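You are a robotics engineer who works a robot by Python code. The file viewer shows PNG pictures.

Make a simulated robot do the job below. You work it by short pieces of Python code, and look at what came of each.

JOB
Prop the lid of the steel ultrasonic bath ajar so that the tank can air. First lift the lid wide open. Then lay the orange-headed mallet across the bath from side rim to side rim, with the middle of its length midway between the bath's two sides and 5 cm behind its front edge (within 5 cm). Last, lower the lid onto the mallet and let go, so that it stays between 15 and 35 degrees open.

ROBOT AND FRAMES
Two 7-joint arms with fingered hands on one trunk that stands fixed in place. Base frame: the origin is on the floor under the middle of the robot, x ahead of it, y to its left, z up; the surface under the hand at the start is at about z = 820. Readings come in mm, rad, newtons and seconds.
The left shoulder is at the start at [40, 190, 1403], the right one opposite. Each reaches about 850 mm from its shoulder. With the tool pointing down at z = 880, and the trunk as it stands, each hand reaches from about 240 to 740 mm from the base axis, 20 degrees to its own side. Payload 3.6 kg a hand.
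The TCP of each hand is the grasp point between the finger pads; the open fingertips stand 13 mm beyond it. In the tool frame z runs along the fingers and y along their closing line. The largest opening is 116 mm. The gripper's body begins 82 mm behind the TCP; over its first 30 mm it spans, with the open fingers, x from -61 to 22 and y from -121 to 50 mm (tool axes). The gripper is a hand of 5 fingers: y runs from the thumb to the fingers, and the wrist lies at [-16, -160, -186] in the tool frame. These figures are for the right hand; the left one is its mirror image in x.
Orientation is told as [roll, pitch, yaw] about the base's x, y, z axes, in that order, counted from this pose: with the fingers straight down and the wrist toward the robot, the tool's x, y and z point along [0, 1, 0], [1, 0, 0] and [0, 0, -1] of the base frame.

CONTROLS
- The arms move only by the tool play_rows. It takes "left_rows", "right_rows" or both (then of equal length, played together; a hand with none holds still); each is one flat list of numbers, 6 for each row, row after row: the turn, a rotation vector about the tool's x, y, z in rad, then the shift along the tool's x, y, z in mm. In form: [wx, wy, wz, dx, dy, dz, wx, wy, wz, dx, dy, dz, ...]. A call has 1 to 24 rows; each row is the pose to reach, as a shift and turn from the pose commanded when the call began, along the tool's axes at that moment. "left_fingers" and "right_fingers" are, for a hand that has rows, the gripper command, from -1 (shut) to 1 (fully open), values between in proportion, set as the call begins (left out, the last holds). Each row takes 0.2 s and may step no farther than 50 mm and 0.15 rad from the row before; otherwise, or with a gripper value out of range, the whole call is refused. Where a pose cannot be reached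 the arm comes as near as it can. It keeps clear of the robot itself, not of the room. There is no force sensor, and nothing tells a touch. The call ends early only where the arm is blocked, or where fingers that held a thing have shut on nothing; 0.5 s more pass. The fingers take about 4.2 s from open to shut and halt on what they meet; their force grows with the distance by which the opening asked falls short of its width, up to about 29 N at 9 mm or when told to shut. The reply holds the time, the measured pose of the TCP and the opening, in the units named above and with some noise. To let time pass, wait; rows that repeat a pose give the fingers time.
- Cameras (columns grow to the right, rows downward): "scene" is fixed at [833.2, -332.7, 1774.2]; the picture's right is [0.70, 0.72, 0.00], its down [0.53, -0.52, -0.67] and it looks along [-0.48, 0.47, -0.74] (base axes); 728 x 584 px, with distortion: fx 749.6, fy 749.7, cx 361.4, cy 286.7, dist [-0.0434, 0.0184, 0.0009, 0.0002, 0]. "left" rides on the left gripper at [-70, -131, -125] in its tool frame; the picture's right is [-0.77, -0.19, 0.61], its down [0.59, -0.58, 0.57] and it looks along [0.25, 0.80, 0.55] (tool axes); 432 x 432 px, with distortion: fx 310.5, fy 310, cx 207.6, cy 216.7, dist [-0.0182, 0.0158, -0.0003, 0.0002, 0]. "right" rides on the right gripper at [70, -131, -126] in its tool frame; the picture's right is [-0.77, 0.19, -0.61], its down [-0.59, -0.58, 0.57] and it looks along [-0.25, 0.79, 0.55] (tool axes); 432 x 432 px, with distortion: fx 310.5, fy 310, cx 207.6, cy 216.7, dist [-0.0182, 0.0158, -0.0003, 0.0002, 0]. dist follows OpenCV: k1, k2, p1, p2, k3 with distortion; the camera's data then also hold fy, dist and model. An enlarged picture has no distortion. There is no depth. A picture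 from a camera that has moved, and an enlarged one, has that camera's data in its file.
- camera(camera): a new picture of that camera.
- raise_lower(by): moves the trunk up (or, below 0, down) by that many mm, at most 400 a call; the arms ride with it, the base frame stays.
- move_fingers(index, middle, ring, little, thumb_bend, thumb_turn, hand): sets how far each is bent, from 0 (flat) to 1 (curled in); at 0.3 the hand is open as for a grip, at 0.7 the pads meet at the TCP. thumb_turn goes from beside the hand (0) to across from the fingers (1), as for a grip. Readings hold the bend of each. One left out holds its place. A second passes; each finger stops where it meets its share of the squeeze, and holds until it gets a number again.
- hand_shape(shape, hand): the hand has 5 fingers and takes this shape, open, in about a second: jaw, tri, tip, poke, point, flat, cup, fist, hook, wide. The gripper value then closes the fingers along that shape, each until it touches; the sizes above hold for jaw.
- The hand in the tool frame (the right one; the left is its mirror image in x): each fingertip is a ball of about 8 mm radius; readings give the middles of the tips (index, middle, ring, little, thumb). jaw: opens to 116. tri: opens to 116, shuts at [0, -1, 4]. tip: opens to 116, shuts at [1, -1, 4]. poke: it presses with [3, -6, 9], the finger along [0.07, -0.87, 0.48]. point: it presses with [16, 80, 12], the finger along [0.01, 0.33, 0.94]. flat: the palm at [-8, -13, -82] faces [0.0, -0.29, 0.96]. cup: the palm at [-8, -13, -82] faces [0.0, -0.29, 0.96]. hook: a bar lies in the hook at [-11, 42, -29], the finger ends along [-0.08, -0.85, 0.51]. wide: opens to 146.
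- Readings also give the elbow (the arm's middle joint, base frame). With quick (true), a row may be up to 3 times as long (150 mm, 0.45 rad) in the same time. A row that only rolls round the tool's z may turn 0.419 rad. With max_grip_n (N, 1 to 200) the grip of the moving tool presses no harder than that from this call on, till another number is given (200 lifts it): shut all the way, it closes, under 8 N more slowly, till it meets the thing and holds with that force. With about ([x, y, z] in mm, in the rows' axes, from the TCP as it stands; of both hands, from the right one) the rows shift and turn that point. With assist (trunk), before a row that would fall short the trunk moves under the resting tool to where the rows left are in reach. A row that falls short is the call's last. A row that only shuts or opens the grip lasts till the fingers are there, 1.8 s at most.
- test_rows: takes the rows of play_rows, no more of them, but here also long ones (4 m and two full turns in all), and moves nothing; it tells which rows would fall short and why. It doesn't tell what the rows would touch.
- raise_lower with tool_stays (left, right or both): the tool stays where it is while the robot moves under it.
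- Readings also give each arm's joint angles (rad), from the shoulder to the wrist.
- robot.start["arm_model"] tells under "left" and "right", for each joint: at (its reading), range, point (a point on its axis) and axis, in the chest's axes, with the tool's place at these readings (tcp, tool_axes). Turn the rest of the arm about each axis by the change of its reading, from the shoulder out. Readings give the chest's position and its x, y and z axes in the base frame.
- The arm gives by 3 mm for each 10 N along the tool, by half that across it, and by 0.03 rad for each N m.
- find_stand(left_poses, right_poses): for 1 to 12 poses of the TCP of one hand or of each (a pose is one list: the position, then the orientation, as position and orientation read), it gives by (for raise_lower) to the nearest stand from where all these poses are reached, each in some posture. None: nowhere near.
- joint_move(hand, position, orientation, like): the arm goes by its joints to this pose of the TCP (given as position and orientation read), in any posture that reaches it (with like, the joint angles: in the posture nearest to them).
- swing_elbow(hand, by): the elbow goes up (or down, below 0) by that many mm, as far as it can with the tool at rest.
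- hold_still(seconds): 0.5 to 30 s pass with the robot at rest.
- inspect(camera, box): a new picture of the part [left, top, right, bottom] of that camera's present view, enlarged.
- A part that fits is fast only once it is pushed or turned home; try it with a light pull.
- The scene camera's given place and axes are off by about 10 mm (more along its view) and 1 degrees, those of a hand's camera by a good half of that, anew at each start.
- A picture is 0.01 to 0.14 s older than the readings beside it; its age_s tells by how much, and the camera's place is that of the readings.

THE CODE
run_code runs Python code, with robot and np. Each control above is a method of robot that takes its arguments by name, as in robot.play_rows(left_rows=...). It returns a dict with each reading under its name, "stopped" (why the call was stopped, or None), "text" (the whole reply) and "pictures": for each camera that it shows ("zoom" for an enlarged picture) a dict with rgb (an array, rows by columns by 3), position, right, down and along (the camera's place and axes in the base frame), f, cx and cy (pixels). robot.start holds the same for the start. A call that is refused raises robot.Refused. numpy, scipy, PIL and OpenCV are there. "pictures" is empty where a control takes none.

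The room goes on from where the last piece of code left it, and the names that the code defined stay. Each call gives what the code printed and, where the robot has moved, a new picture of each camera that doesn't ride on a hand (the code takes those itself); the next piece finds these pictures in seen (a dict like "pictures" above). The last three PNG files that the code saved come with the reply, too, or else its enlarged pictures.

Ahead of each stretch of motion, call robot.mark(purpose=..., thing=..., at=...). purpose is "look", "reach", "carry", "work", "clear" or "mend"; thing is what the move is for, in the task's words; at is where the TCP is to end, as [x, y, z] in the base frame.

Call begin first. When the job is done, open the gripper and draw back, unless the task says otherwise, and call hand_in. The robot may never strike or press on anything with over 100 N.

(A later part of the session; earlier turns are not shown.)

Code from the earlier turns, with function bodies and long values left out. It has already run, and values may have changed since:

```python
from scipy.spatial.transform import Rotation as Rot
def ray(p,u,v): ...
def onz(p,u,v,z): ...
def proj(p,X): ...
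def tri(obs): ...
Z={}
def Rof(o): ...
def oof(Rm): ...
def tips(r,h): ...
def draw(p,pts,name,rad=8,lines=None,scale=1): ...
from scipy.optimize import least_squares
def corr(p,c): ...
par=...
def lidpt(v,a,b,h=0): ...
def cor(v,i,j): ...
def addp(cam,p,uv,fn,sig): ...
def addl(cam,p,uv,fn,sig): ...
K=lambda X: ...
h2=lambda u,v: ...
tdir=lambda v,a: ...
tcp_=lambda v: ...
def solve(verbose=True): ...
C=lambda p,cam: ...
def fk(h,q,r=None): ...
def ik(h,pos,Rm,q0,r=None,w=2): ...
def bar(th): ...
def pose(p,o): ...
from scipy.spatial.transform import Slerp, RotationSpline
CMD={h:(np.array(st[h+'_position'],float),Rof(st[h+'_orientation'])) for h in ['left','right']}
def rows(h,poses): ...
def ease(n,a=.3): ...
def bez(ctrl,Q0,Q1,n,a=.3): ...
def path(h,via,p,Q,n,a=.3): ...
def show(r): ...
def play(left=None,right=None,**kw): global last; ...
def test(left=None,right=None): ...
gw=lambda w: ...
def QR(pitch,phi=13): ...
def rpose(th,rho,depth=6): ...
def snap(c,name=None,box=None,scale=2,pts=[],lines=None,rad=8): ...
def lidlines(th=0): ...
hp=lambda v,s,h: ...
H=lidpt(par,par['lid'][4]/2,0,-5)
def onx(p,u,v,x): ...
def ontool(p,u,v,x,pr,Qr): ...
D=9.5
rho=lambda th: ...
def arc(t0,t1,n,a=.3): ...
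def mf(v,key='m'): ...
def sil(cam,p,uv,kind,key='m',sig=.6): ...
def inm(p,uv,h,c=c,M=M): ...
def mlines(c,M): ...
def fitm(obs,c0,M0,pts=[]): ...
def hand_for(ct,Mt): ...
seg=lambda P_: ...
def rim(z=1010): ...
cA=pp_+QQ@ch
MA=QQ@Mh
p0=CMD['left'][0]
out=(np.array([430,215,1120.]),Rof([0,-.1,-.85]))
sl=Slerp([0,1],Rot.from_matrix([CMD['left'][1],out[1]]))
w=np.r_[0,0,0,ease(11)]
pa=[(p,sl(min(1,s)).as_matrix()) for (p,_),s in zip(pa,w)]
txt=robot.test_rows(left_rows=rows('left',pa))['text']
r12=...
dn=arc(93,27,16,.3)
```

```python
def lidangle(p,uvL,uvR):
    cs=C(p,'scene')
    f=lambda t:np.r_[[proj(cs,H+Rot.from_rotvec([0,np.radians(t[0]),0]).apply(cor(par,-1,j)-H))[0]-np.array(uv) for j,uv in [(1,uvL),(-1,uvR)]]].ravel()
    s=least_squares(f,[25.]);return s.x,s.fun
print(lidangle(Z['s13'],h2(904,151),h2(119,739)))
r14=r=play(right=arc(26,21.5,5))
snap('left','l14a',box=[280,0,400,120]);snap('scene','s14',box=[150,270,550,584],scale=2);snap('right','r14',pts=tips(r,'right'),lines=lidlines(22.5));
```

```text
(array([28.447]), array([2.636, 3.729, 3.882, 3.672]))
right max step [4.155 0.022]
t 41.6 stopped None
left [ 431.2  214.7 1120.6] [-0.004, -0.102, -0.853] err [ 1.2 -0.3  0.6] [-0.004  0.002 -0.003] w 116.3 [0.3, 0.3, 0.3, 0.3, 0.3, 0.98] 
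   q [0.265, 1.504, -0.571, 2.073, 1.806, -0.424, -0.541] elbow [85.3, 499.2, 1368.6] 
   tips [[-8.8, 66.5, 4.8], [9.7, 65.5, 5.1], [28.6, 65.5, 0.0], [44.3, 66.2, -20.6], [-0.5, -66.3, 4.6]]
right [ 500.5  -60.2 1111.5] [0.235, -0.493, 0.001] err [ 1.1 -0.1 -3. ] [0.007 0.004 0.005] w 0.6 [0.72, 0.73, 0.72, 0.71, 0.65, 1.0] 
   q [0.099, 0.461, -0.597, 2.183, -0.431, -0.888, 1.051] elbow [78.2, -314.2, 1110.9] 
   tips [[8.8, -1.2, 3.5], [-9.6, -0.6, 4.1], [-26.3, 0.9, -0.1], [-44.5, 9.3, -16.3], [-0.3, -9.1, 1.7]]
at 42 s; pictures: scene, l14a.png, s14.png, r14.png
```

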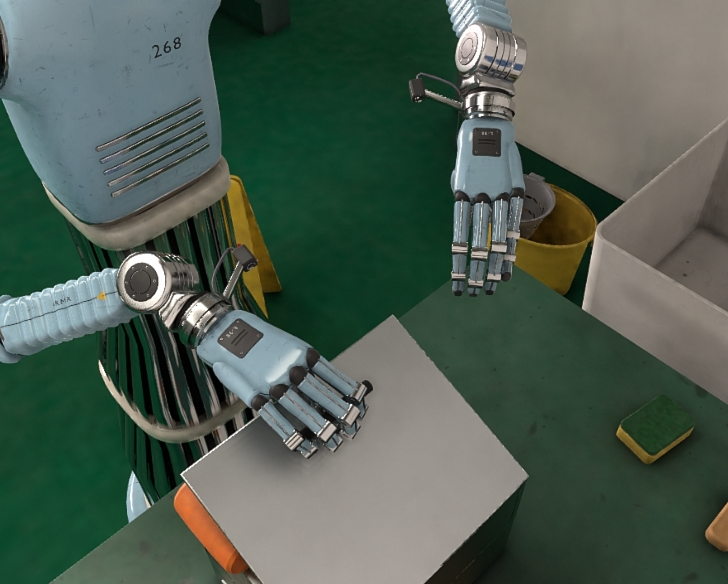

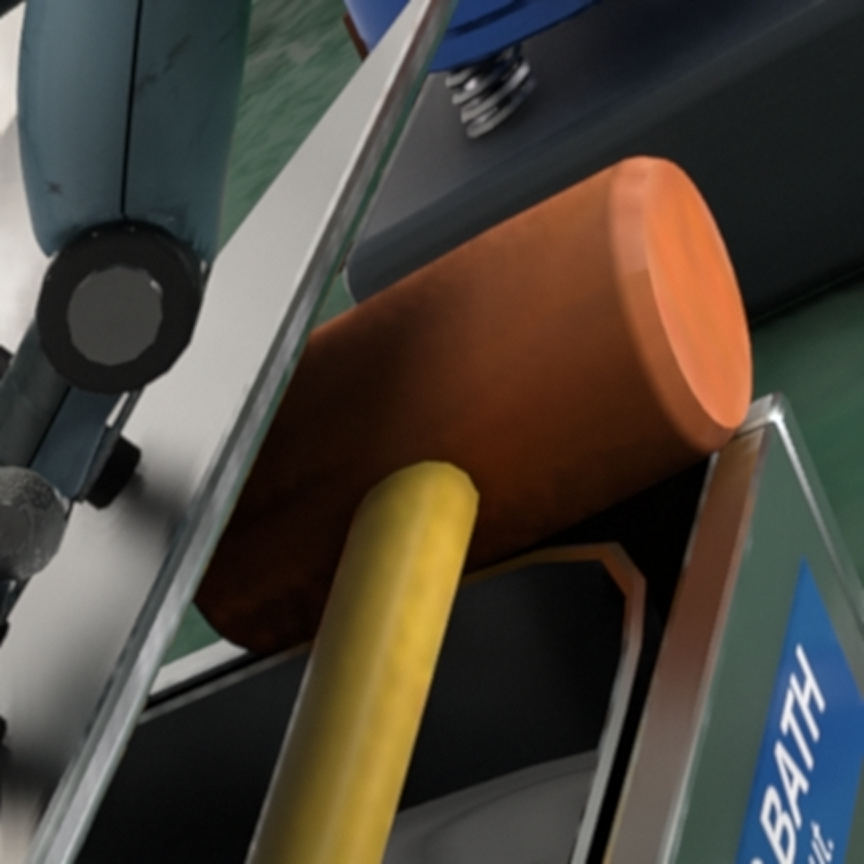

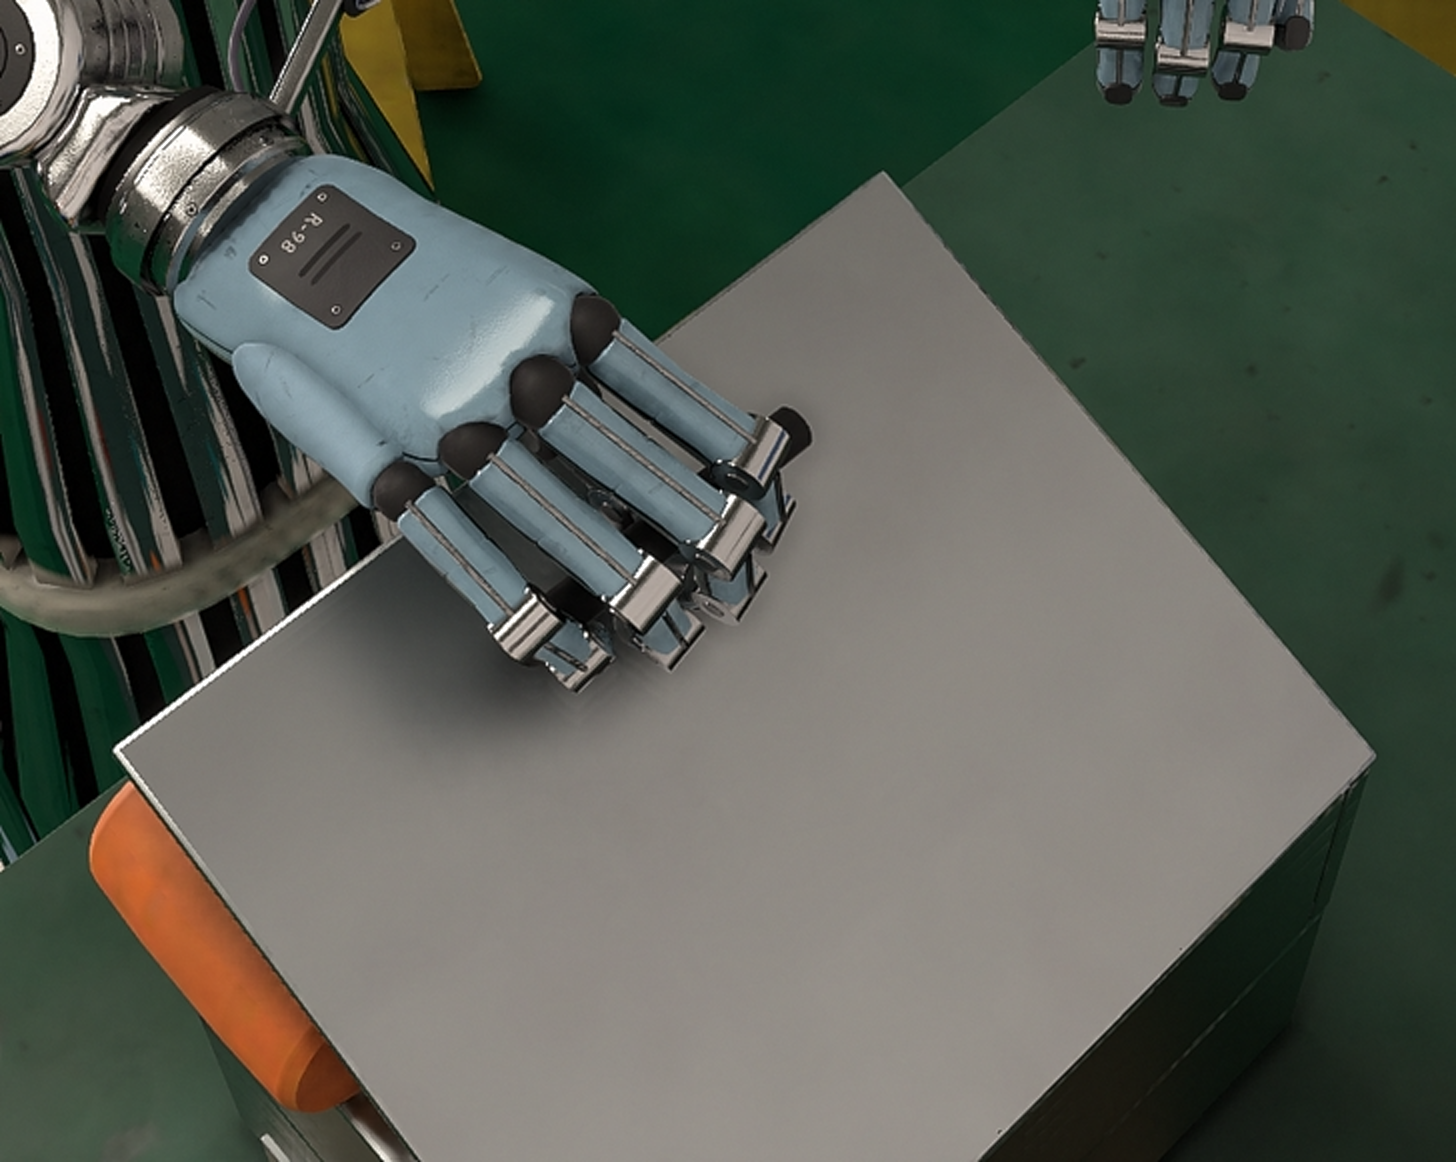

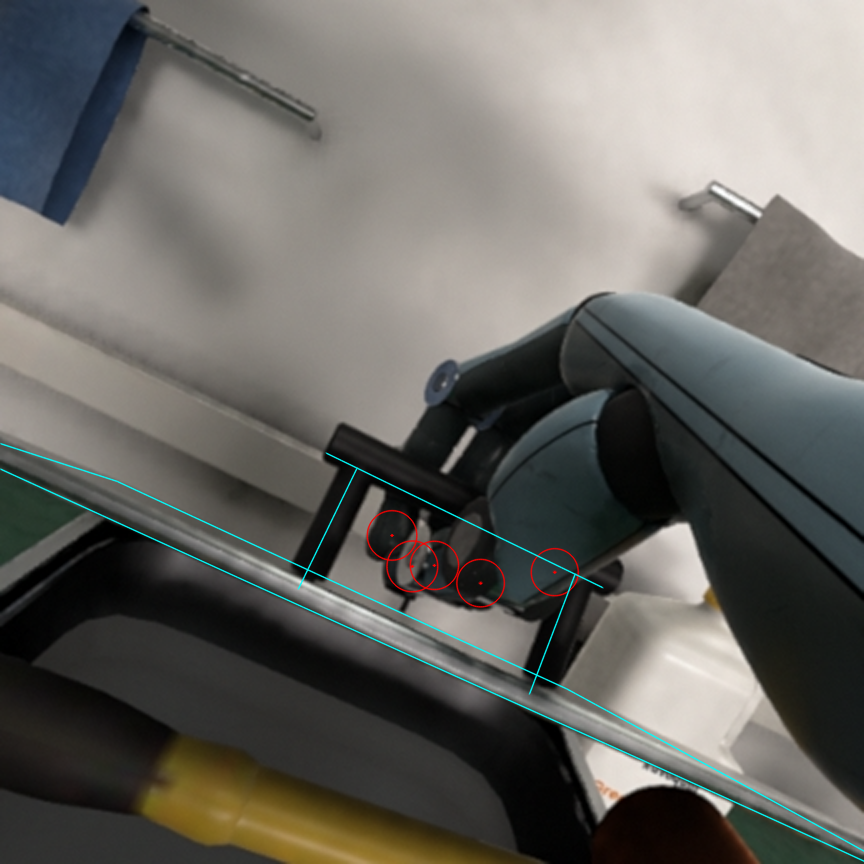

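```python
print(lidangle(Z['s14'],h2(884,171),h2(113,750)))
pr=np.array(r14['right_position']);Qr=Rof(r14['right_orientation'])
X,e=tri([(C(Z['s14'],'scene'),*h2(797,425)),(C(Z['r14'],'right'),*h2(331,443))]);print(X,e,Qr.T@(X-[0,41,0]-pr),[bar(t) for t in (22,23,24,25)])
snap('right','r14a',box=[270,330,372,432],lines=None);
draw(C(Z['r14a'],'right'),[],'r14b.png',lines=mlines(cA,MA)+lidlines(24),scale=2)
```

```text
(array([24.193]), array([3.072, 2.498, 3.743, 2.41 ]))
[ 497.999  -19.185 1129.243] [np.float64(1.1480133051006767), np.float64(1.1480133051007497)] [  3.932   6.194 -16.348] [array([ 495.837,  -70.078, 1124.212]), array([ 497.821,  -70.078, 1126.947]), array([ 499.852,  -70.078, 1129.647]), array([ 501.931,  -70.078, 1132.311])]
at 42 s; pictures: r14a.png, r14b.png
```

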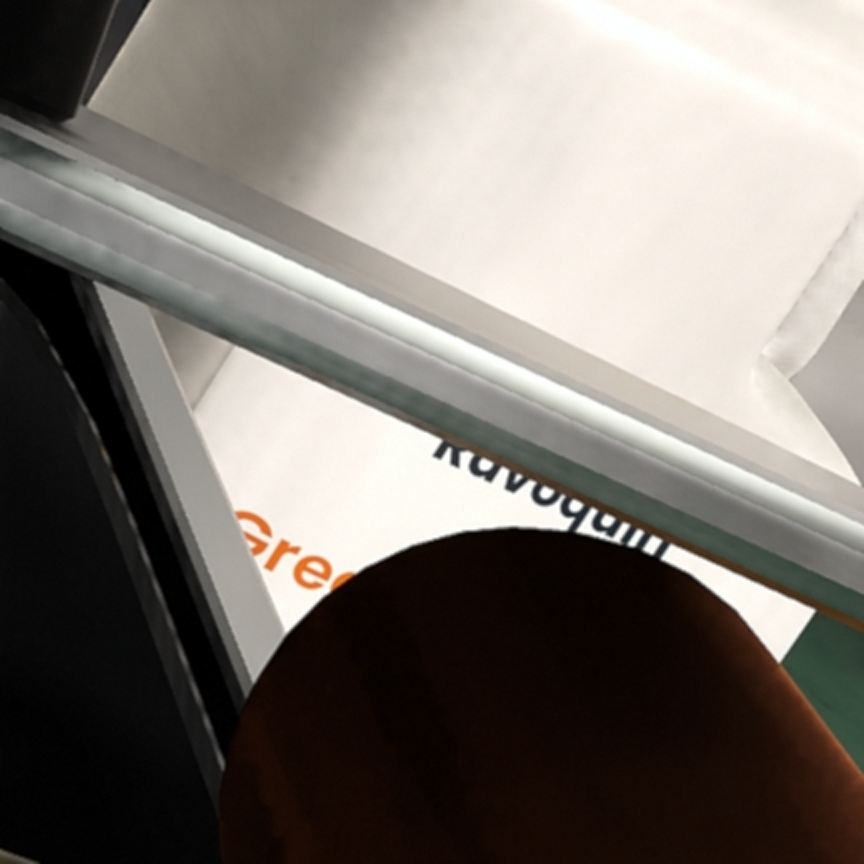

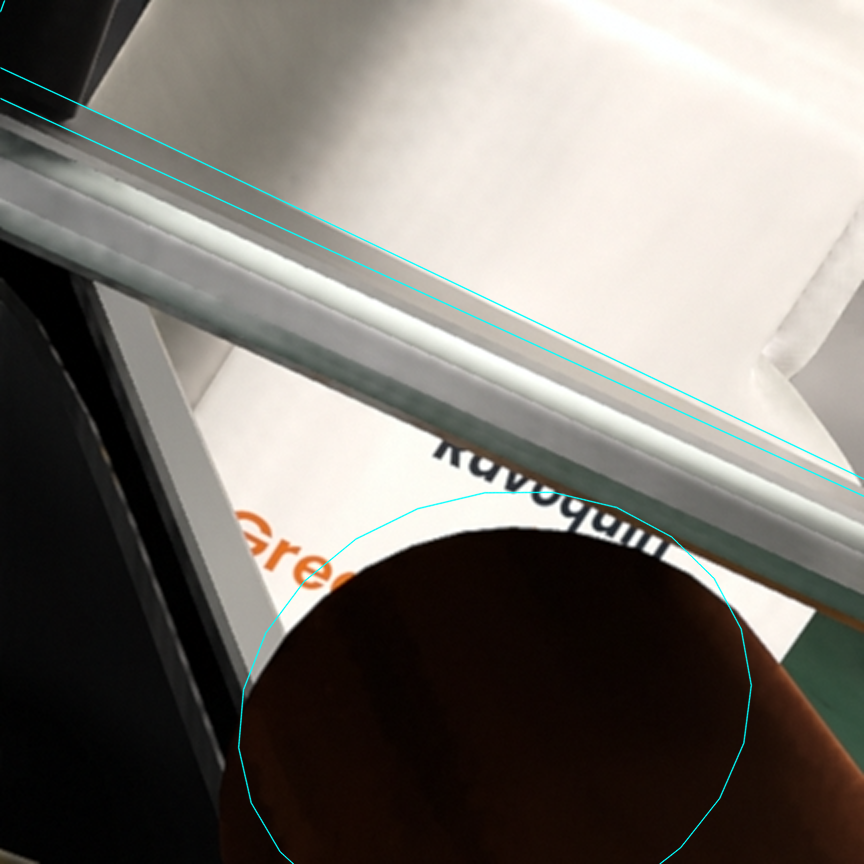

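```python
r15=r=play(right=[rpose(t,t+28.5,D) for t in 21.5-2.7*ease(4)])
snap('scene','s15',box=[150,270,550,584],scale=2);snap('right','r15',pts=tips(r,'right'));snap('right','r15a',box=[270,330,372,432]);
```

```text
right max step [3.205 0.   ]
t 42.9 stopped None
left [ 431.1  214.5 1120.6] [-0.004, -0.102, -0.853] err [ 1.1 -0.5  0.6] [-0.004  0.002 -0.003] w 116.3 [0.3, 0.3, 0.3, 0.3, 0.3, 0.98] 
   q [0.265, 1.506, -0.571, 2.073, 1.806, -0.424, -0.541] elbow [85.3, 499.2, 1368.6] 
   tips [[-8.8, 66.5, 4.8], [9.7, 65.5, 5.1], [28.6, 65.5, 0.0], [44.3, 66.2, -20.6], [-0.5, -66.3, 4.6]]
right [ 493.8  -60.4 1104.2] [0.235, -0.493, 0.001] err [-0.5 -0.3 -2.7] [0.007 0.004 0.005] w 2.1 [0.72, 0.72, 0.72, 0.71, 0.65, 1.0] 
   q [0.073, 0.456, -0.602, 2.178, -0.457, -0.866, 1.059] elbow [68.6, -313.6, 1110.6] 
   tips [[9.0, 0.6, 5.4], [-10.1, -1.1, 4.2], [-26.3, 0.9, -0.1], [-43.6, 8.4, -15.5], [-0.5, -12.4, 1.4]]
at 43 s; pictures: scene, s15.png, r15.png, r15a.png
```

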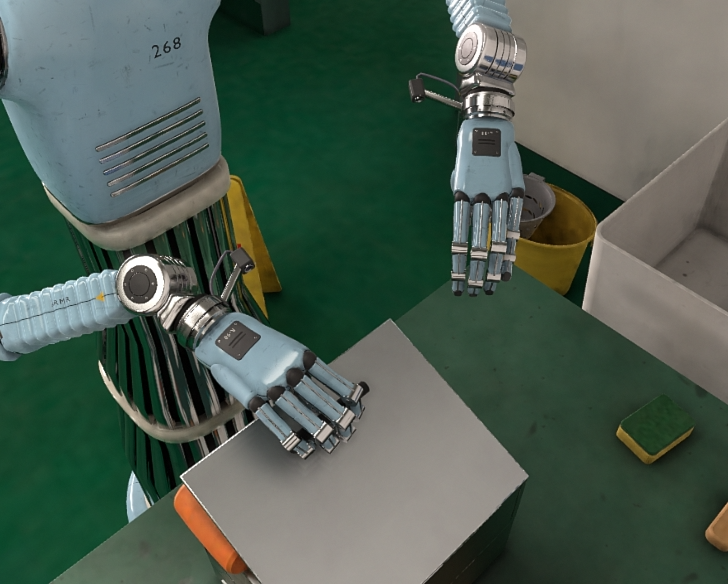

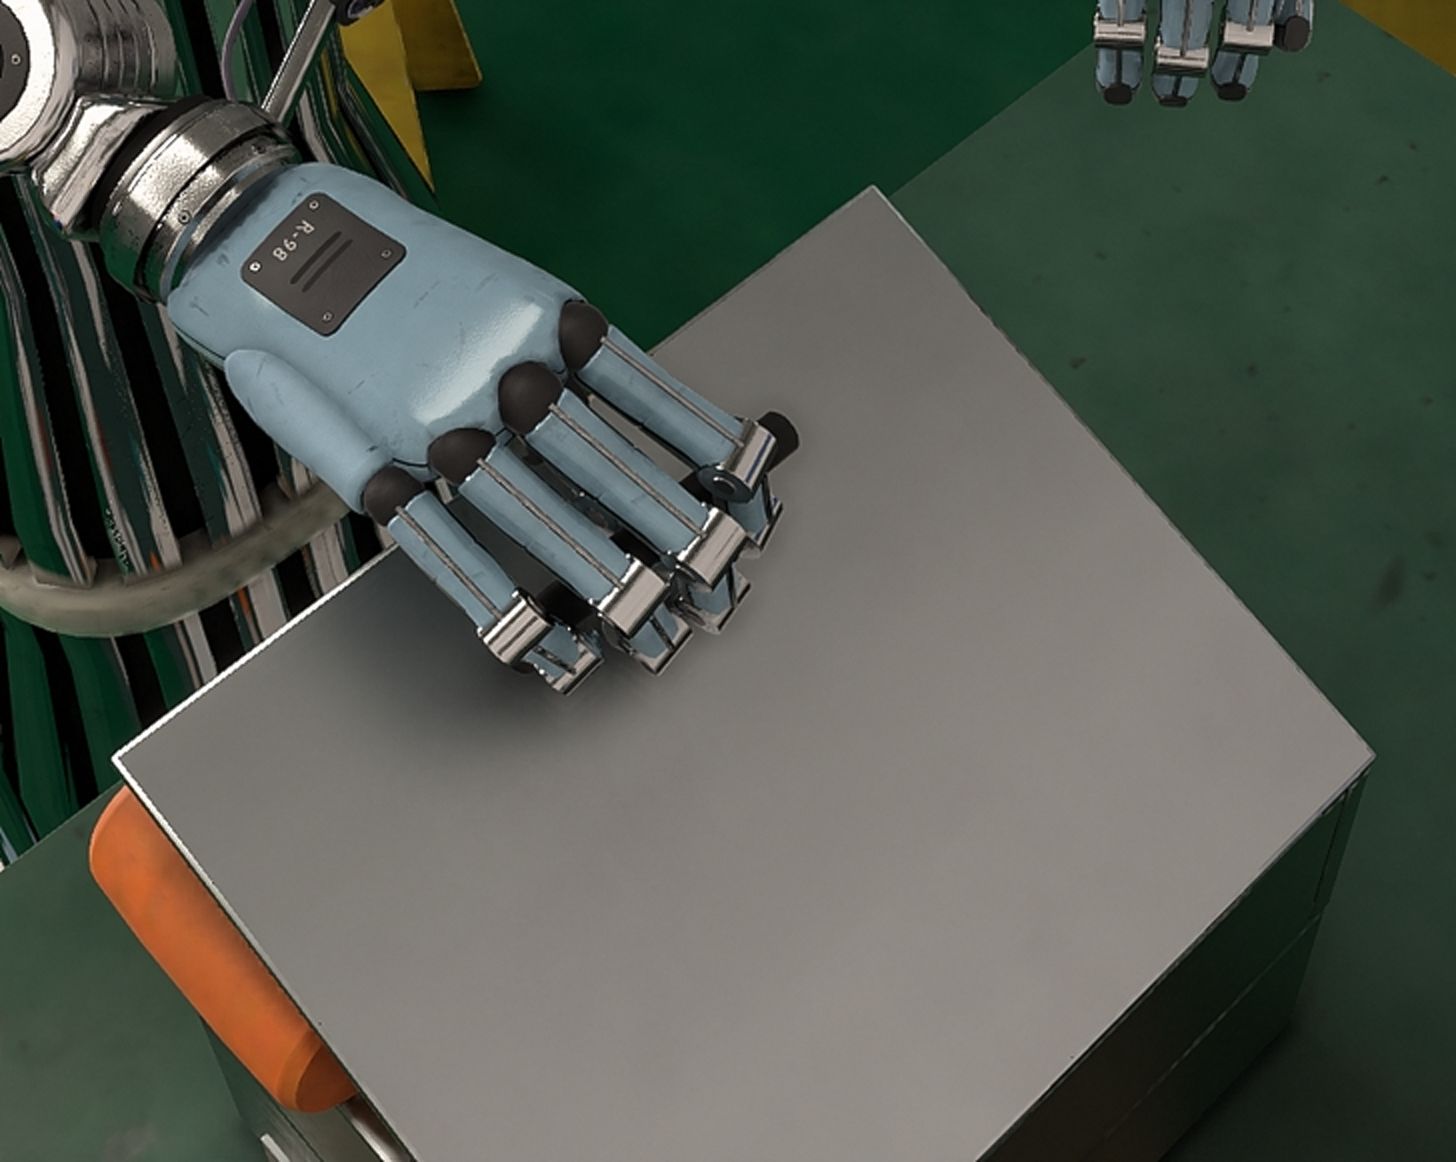

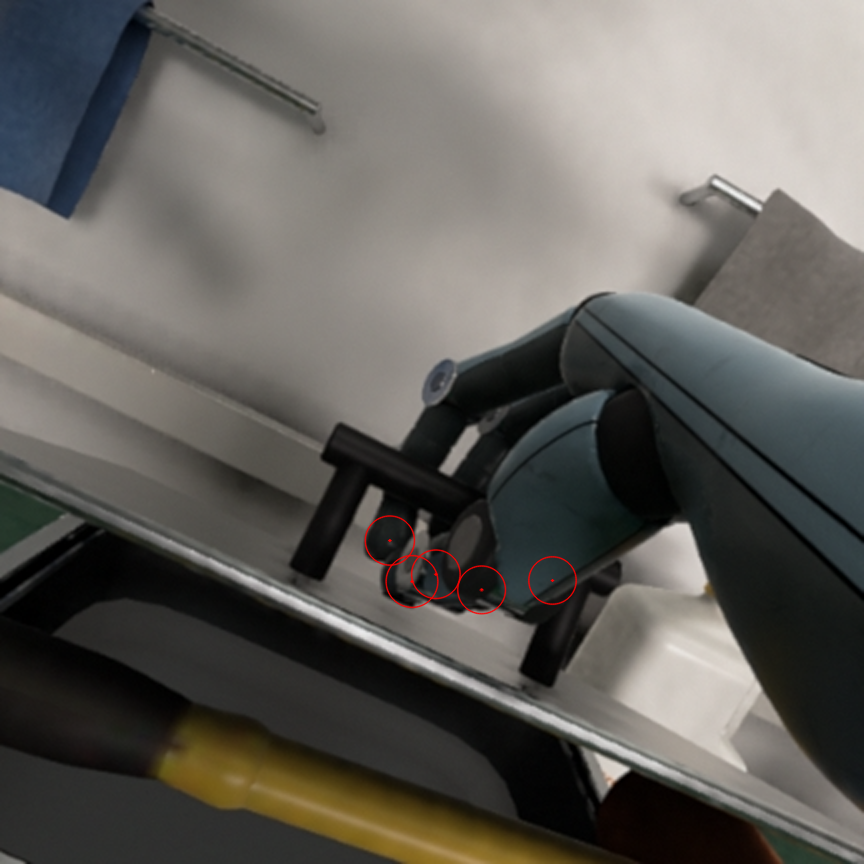

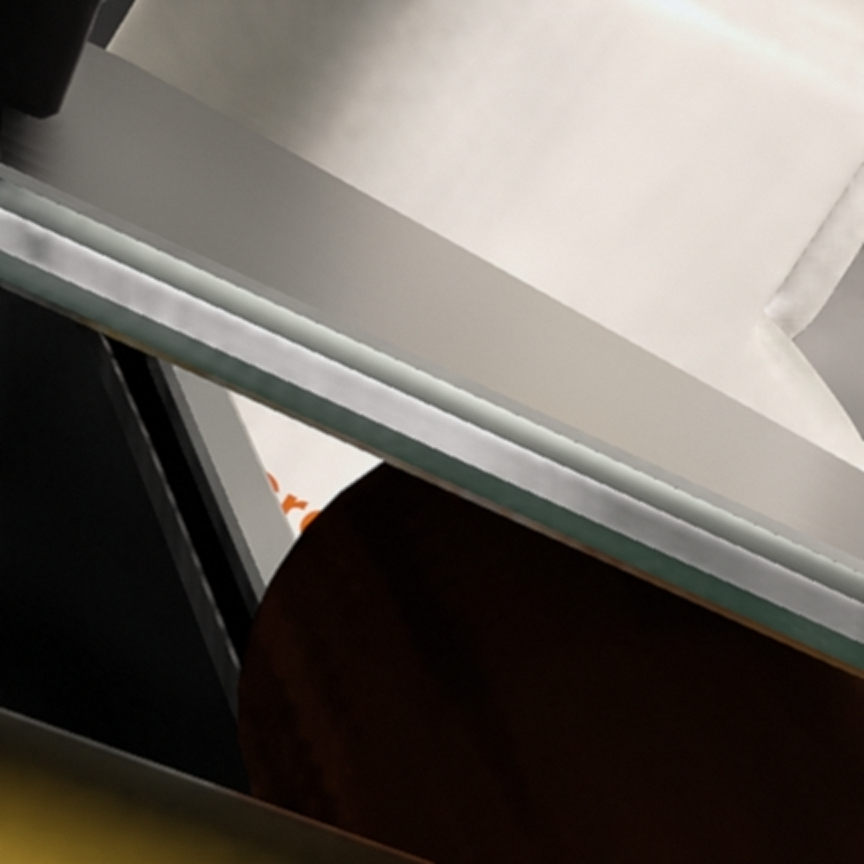

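```python
print(lidangle(Z['s15'],h2(873,184),h2(111,758)))
p0,Q0=CMD['right'];Qp=Rof([0,np.radians(-28.5),0])
robot.mark(purpose='clear',thing='lid of the steel ultrasonic bath',at=[455,-190,1260])
r16=r=play(right=path('right',[],p0+Qp@[0,6,-5],Q0,6),right_fingers=gw(30))
snap('scene','s16',box=[150,270,550,584],scale=2);snap('right','r16',pts=tips(r,'right'));snap('left','l16');
```

```text
(array([21.566]), array([3.458, 2.031, 3.568, 1.883]))
right max step [1.86 0.  ]
t 49.4 stopped None
left [ 429.6  214.2 1120.9] [-0.002, -0.102, -0.853] err [-0.4 -0.8  0.9] [-0.003  0.    -0.003] w 116.3 [0.3, 0.3, 0.3, 0.3, 0.3, 0.98] 
   q [0.265, 1.506, -0.571, 2.073, 1.806, -0.424, -0.541] elbow [85.6, 499.8, 1370.4] 
   tips [[-8.8, 66.5, 4.8], [9.7, 65.5, 5.1], [28.6, 65.5, 0.0], [44.3, 66.2, -20.6], [-0.5, -66.3, 4.6]]
right [ 497.3  -60.6 1113.6] [0.229, -0.497, 0.001] err [ 0.1 -0.5 -0.5] [0.002 0.    0.002] w 28.8 [0.59, 0.6, 0.6, 0.6, 0.6, 1.0] 
   q [0.093, 0.456, -0.597, 2.192, -0.44, -0.897, 1.042] elbow [74.3, -310.8, 1111.2] 
   tips [[8.8, 22.5, 4.5], [-8.7, 22.7, 4.9], [-27.1, 23.0, 0.2], [-43.7, 25.7, -16.9], [0.4, -22.1, 3.2]]
at 49 s; pictures: scene, s16.png, r16.png, l16.png
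```

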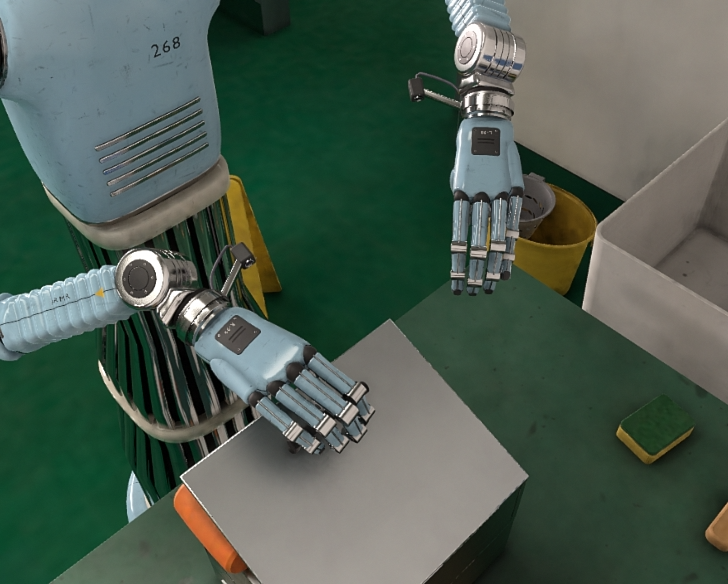

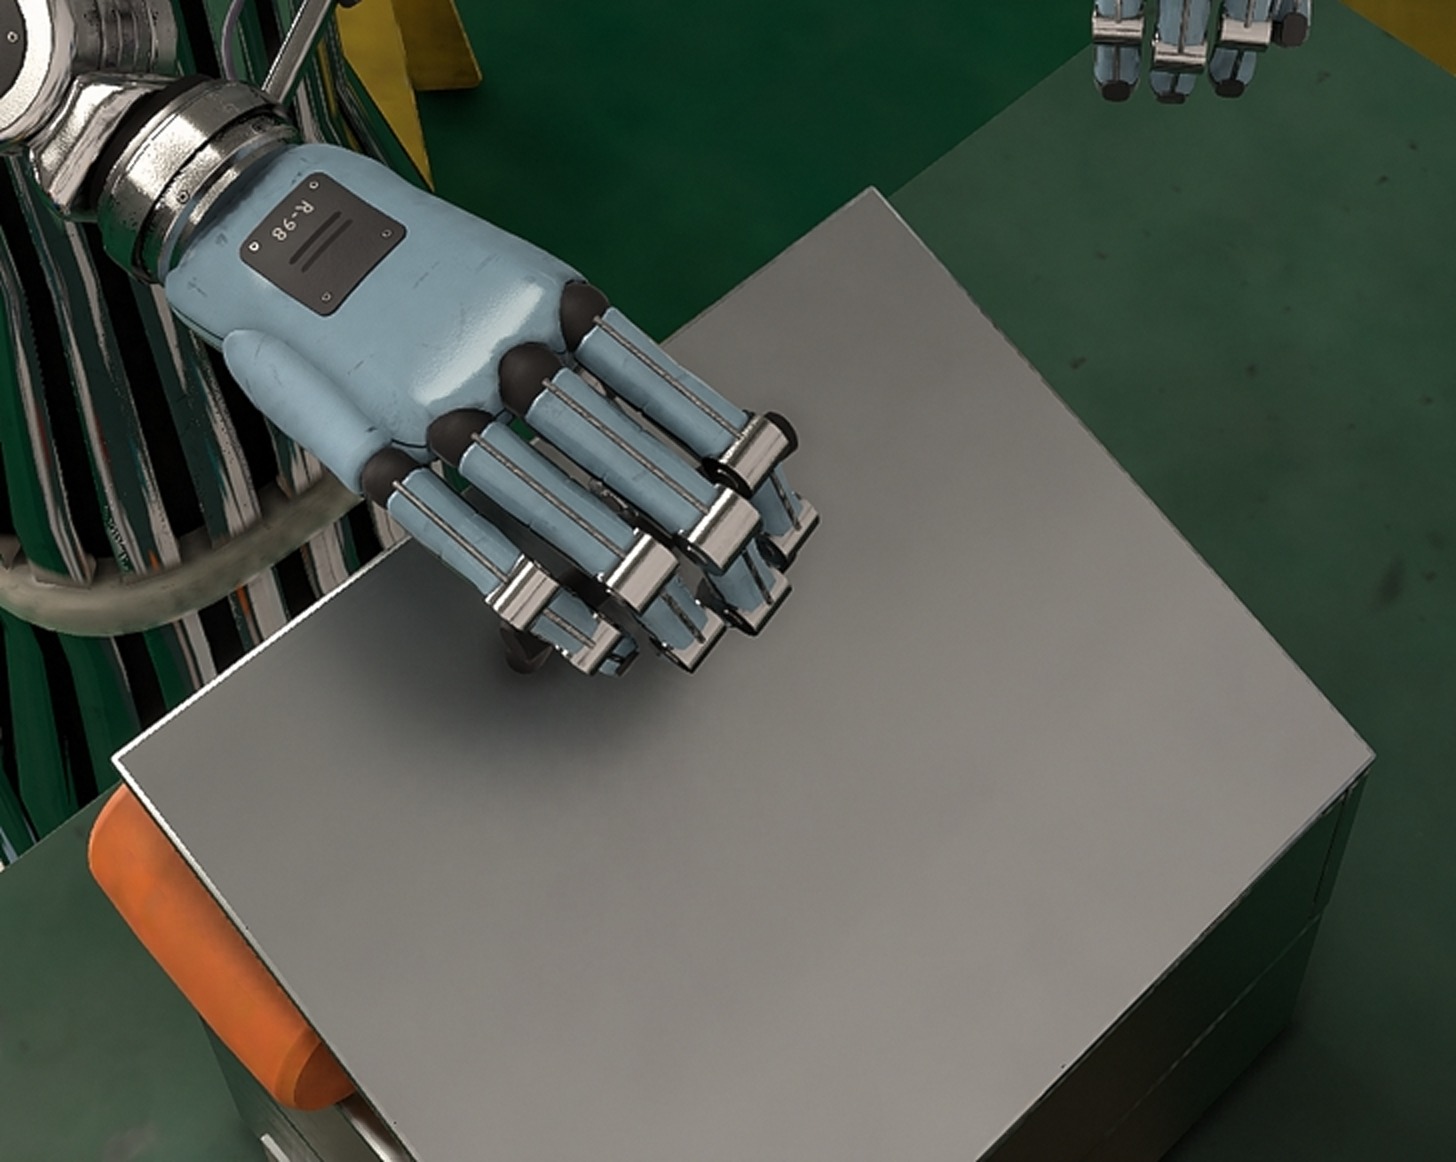

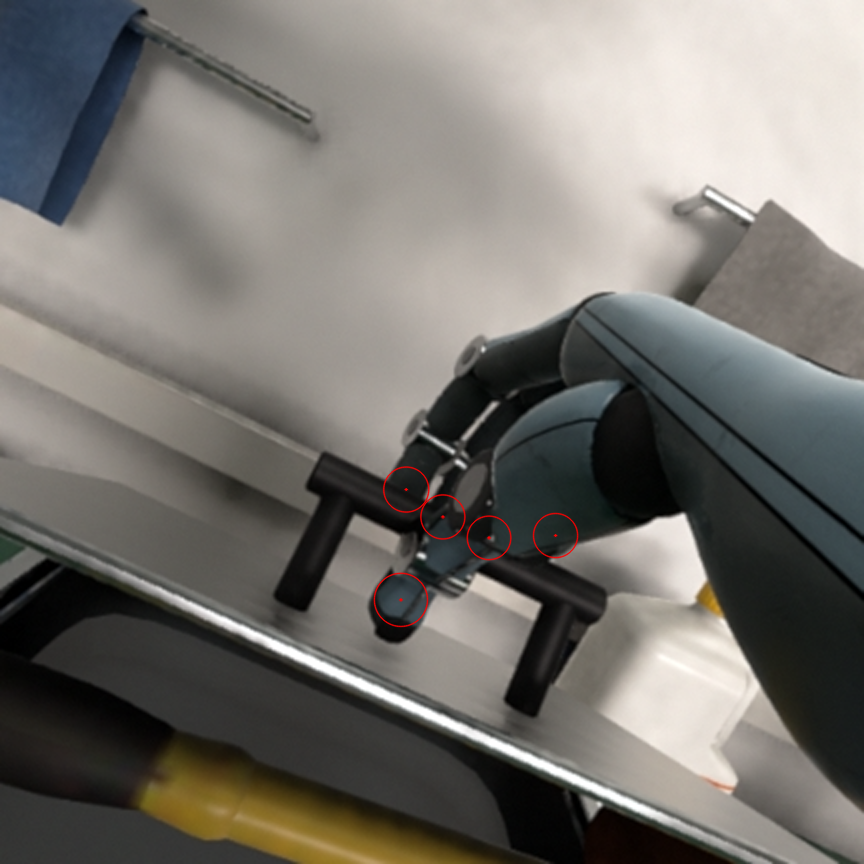

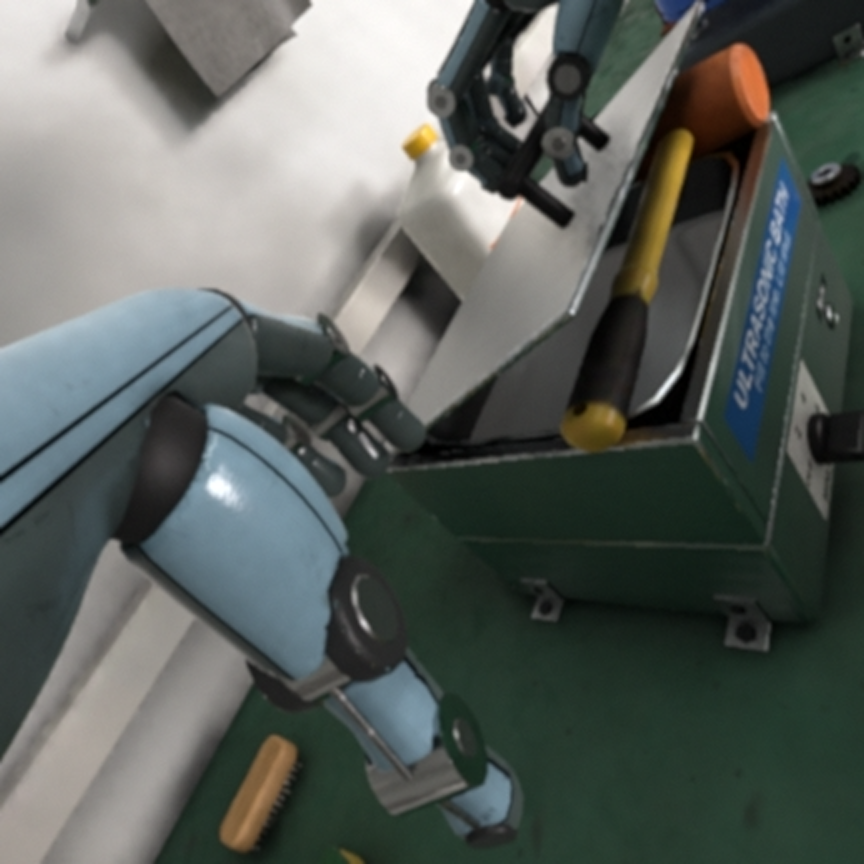

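```python
p0,Q0=CMD['right']
end=(np.array([478,-95,1240.]),Rof([.12,0,0]))
pa=path('right',[p0+Qp@[0,0,-50]],*end,8)
sl=Slerp([0,1],Rot.from_matrix([Q0,end[1]]));pa=[(p,sl(min(1,s)).as_matrix()) for (p,_),s in zip(pa,np.r_[0,ease(7)])]
for p,Q in pa: print(p.round(),np.linalg.norm((p+np.array(r16['right_fingertips'])@Q.T-bar(21.4))[:,[0,2]],axis=1).round())
txt=robot.test_rows(right_rows=rows('right',pa))['text'];print(txt)
if txt.startswith('every row'):
    robot.mark(purpose='clear',thing='lid of the steel ultrasonic bath',at=[478,-95,1240])
    r17=r=play(right=pa,right_fingers=1)
    snap('scene','s17',box=[150,270,550,584],scale=2);snap('left','l17');snap('left','l17a',box=[255,160,345,250])
```

```text
[ 495.  -60. 1119.] [22. 23. 24. 24. 25.]
[ 489.  -61. 1132.] [24. 23. 23. 31. 24.]
[ 483.  -65. 1154.] [39. 37. 37. 50. 37.]
[ 479.  -72. 1177.] [59. 56. 57. 71. 58.]
[ 478.  -79. 1200.] [79. 76. 78. 92. 80.]
[ 477.  -87. 1222.] [ 98.  95.  97. 112. 102.]
[ 478.  -93. 1235.] [110. 108. 110. 125. 116.]
[ 478.  -95. 1240.] [114. 112. 114. 129. 121.]
right max step [23.983  0.104]
every row is in reach
right fingertips at the last pose, as now bent (base frame): [[500.0, -86.0, 1235.0], [500.0, -104.0, 1233.0], [500.0, -122.0, 1235.0], [503.0, -141.0, 1250.0], [455.0, -95.0, 1236.0]]
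right max step [23.983  0.104]
t 51.4 stopped None
left [ 429.7  213.9 1121. ] [-0.002, -0.102, -0.853] err [-0.3 -1.1  1. ] [-0.003  0.    -0.003] w 116.3 [0.3, 0.3, 0.3, 0.3, 0.3, 0.98] 
   q [0.265, 1.504, -0.572, 2.073, 1.806, -0.422, -0.541] elbow [84.3, 500.2, 1370.7] 
   tips [[-8.8, 66.5, 4.8], [9.7, 65.5, 5.1], [28.6, 65.5, 0.0], [44.3, 66.2, -20.6], [-0.5, -66.3, 4.6]]
right [ 477.1  -95.  1239.2] [0.119, 0.004, 0.004] err [-0.9  0.  -0.8] [-0.001  0.004  0.004] w 107.0 [0.3, 0.3, 0.3, 0.31, 0.36, 0.97] 
   q [0.677, 0.494, -0.291, 2.34, 0.415, -1.955, 0.836] elbow [249.5, -306.9, 1200.4] 
   tips [[9.0, 66.5, 5.6], [-9.6, 65.1, 5.0], [-28.1, 65.7, 0.2], [-43.5, 67.2, -19.4], [0.2, -67.2, 4.2]]
at 53 s; pictures: scene, s17.png, l17.png, l17a.png
```

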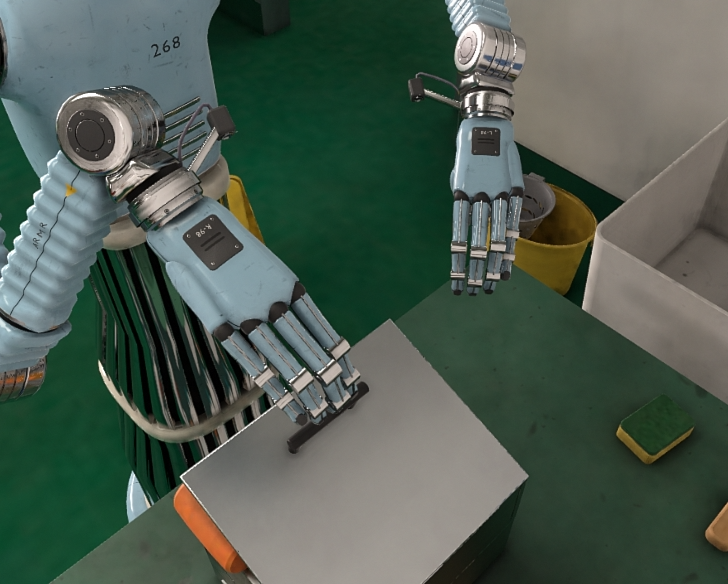

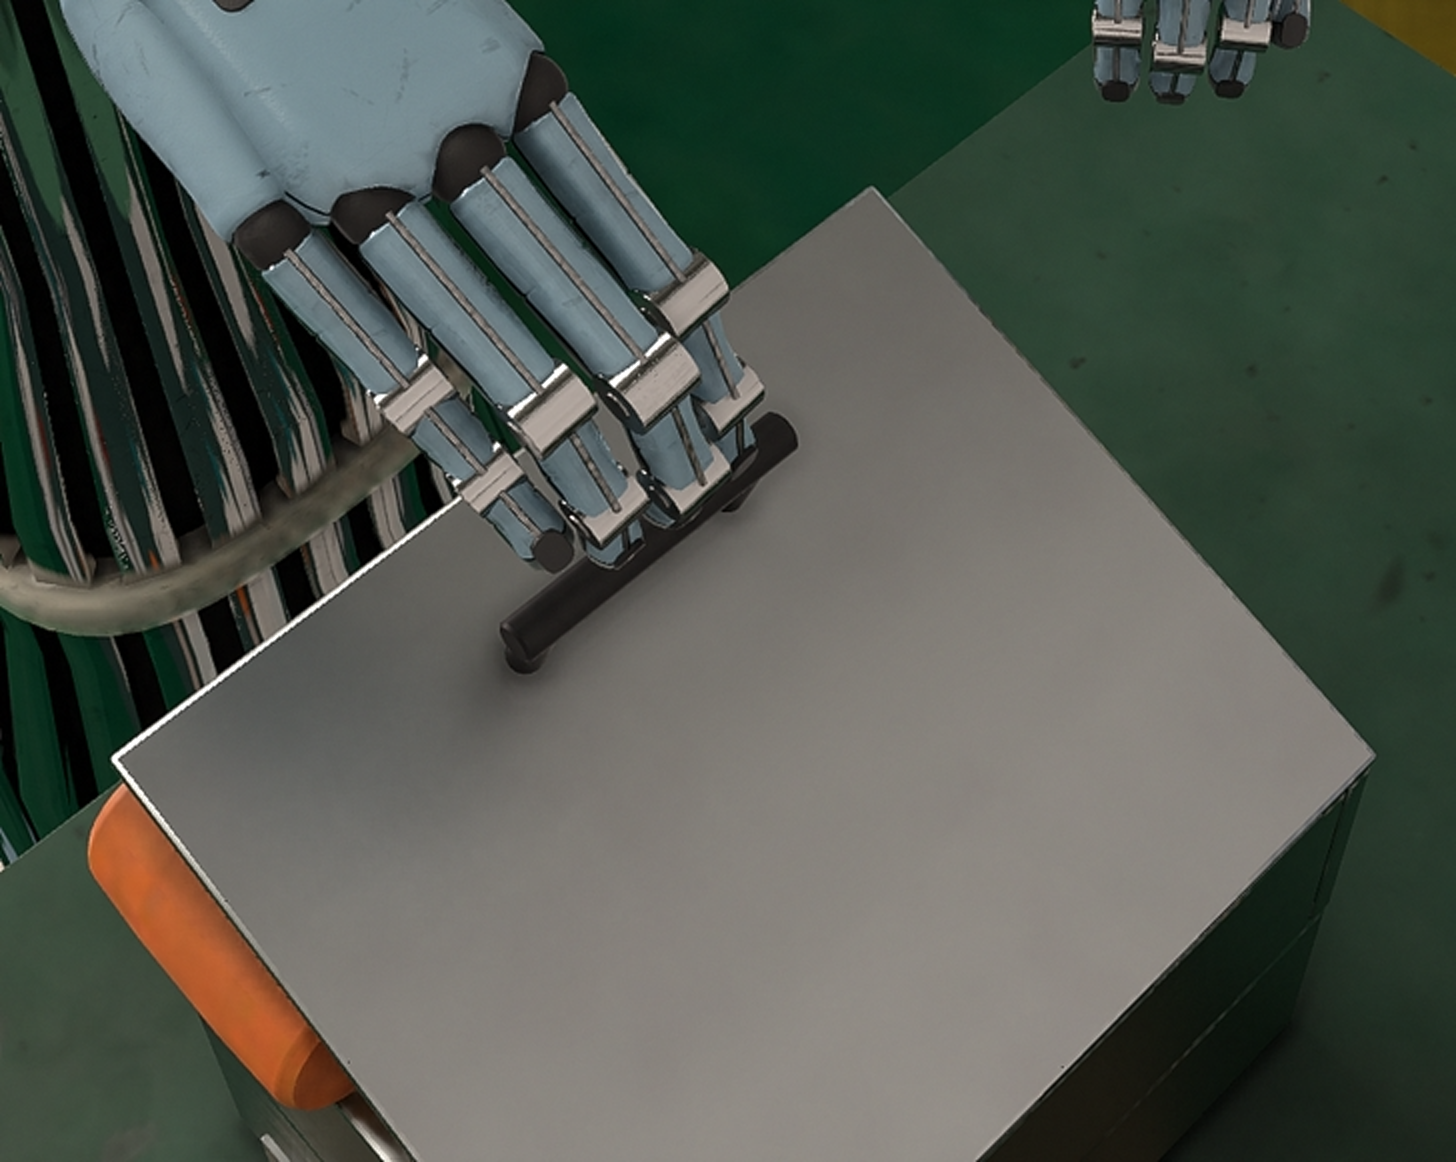

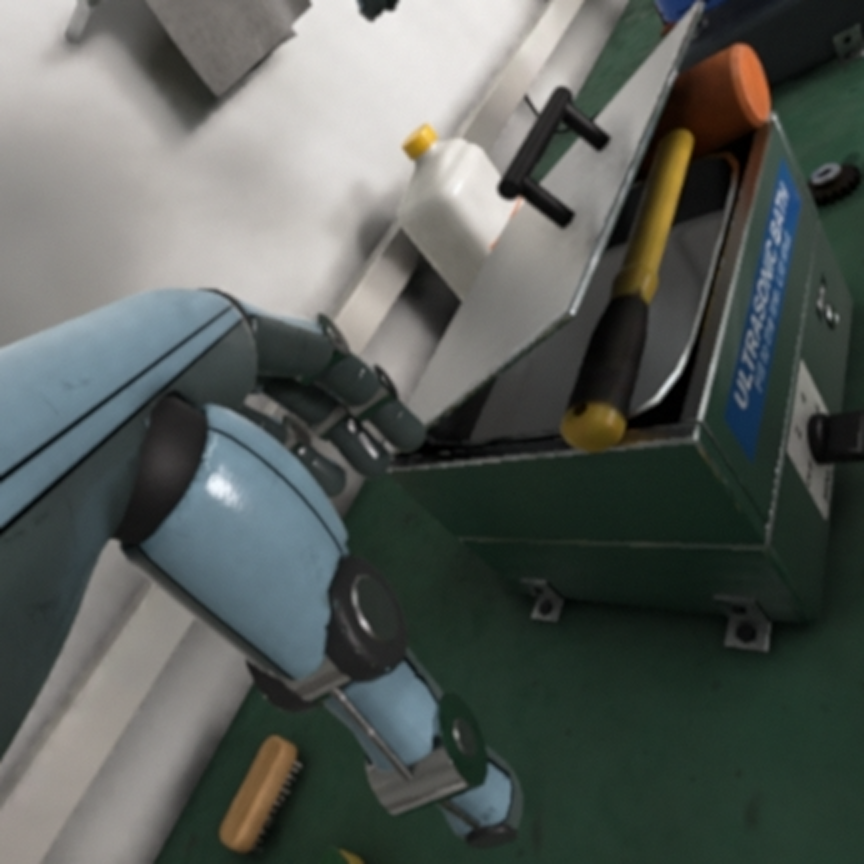

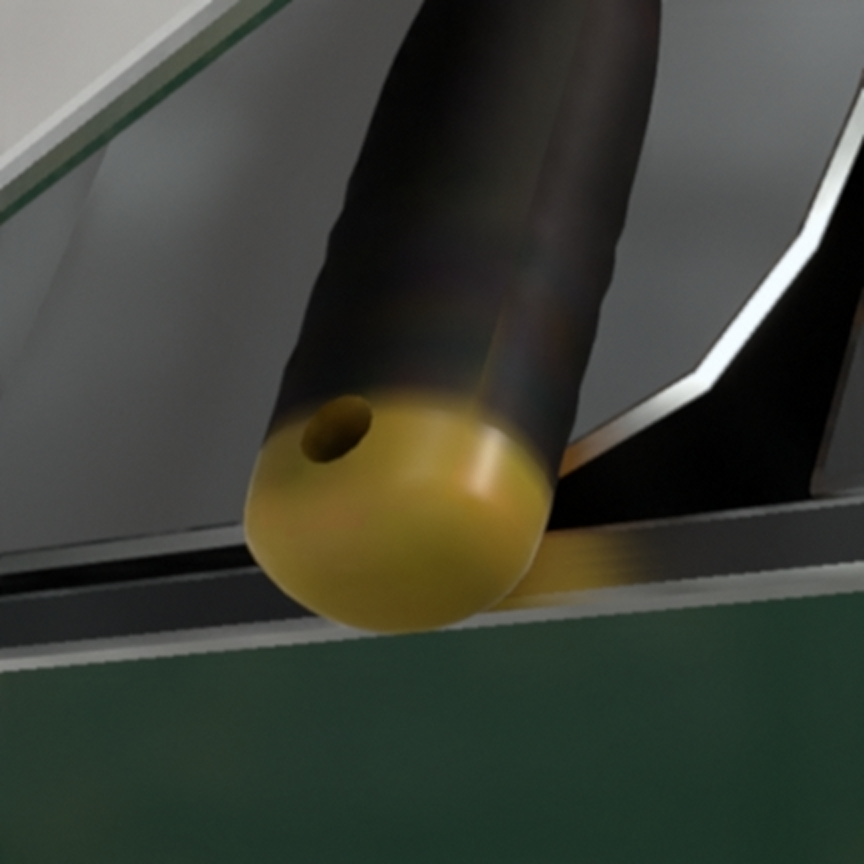

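Request:
hand_in()

```text
Handed in.
```

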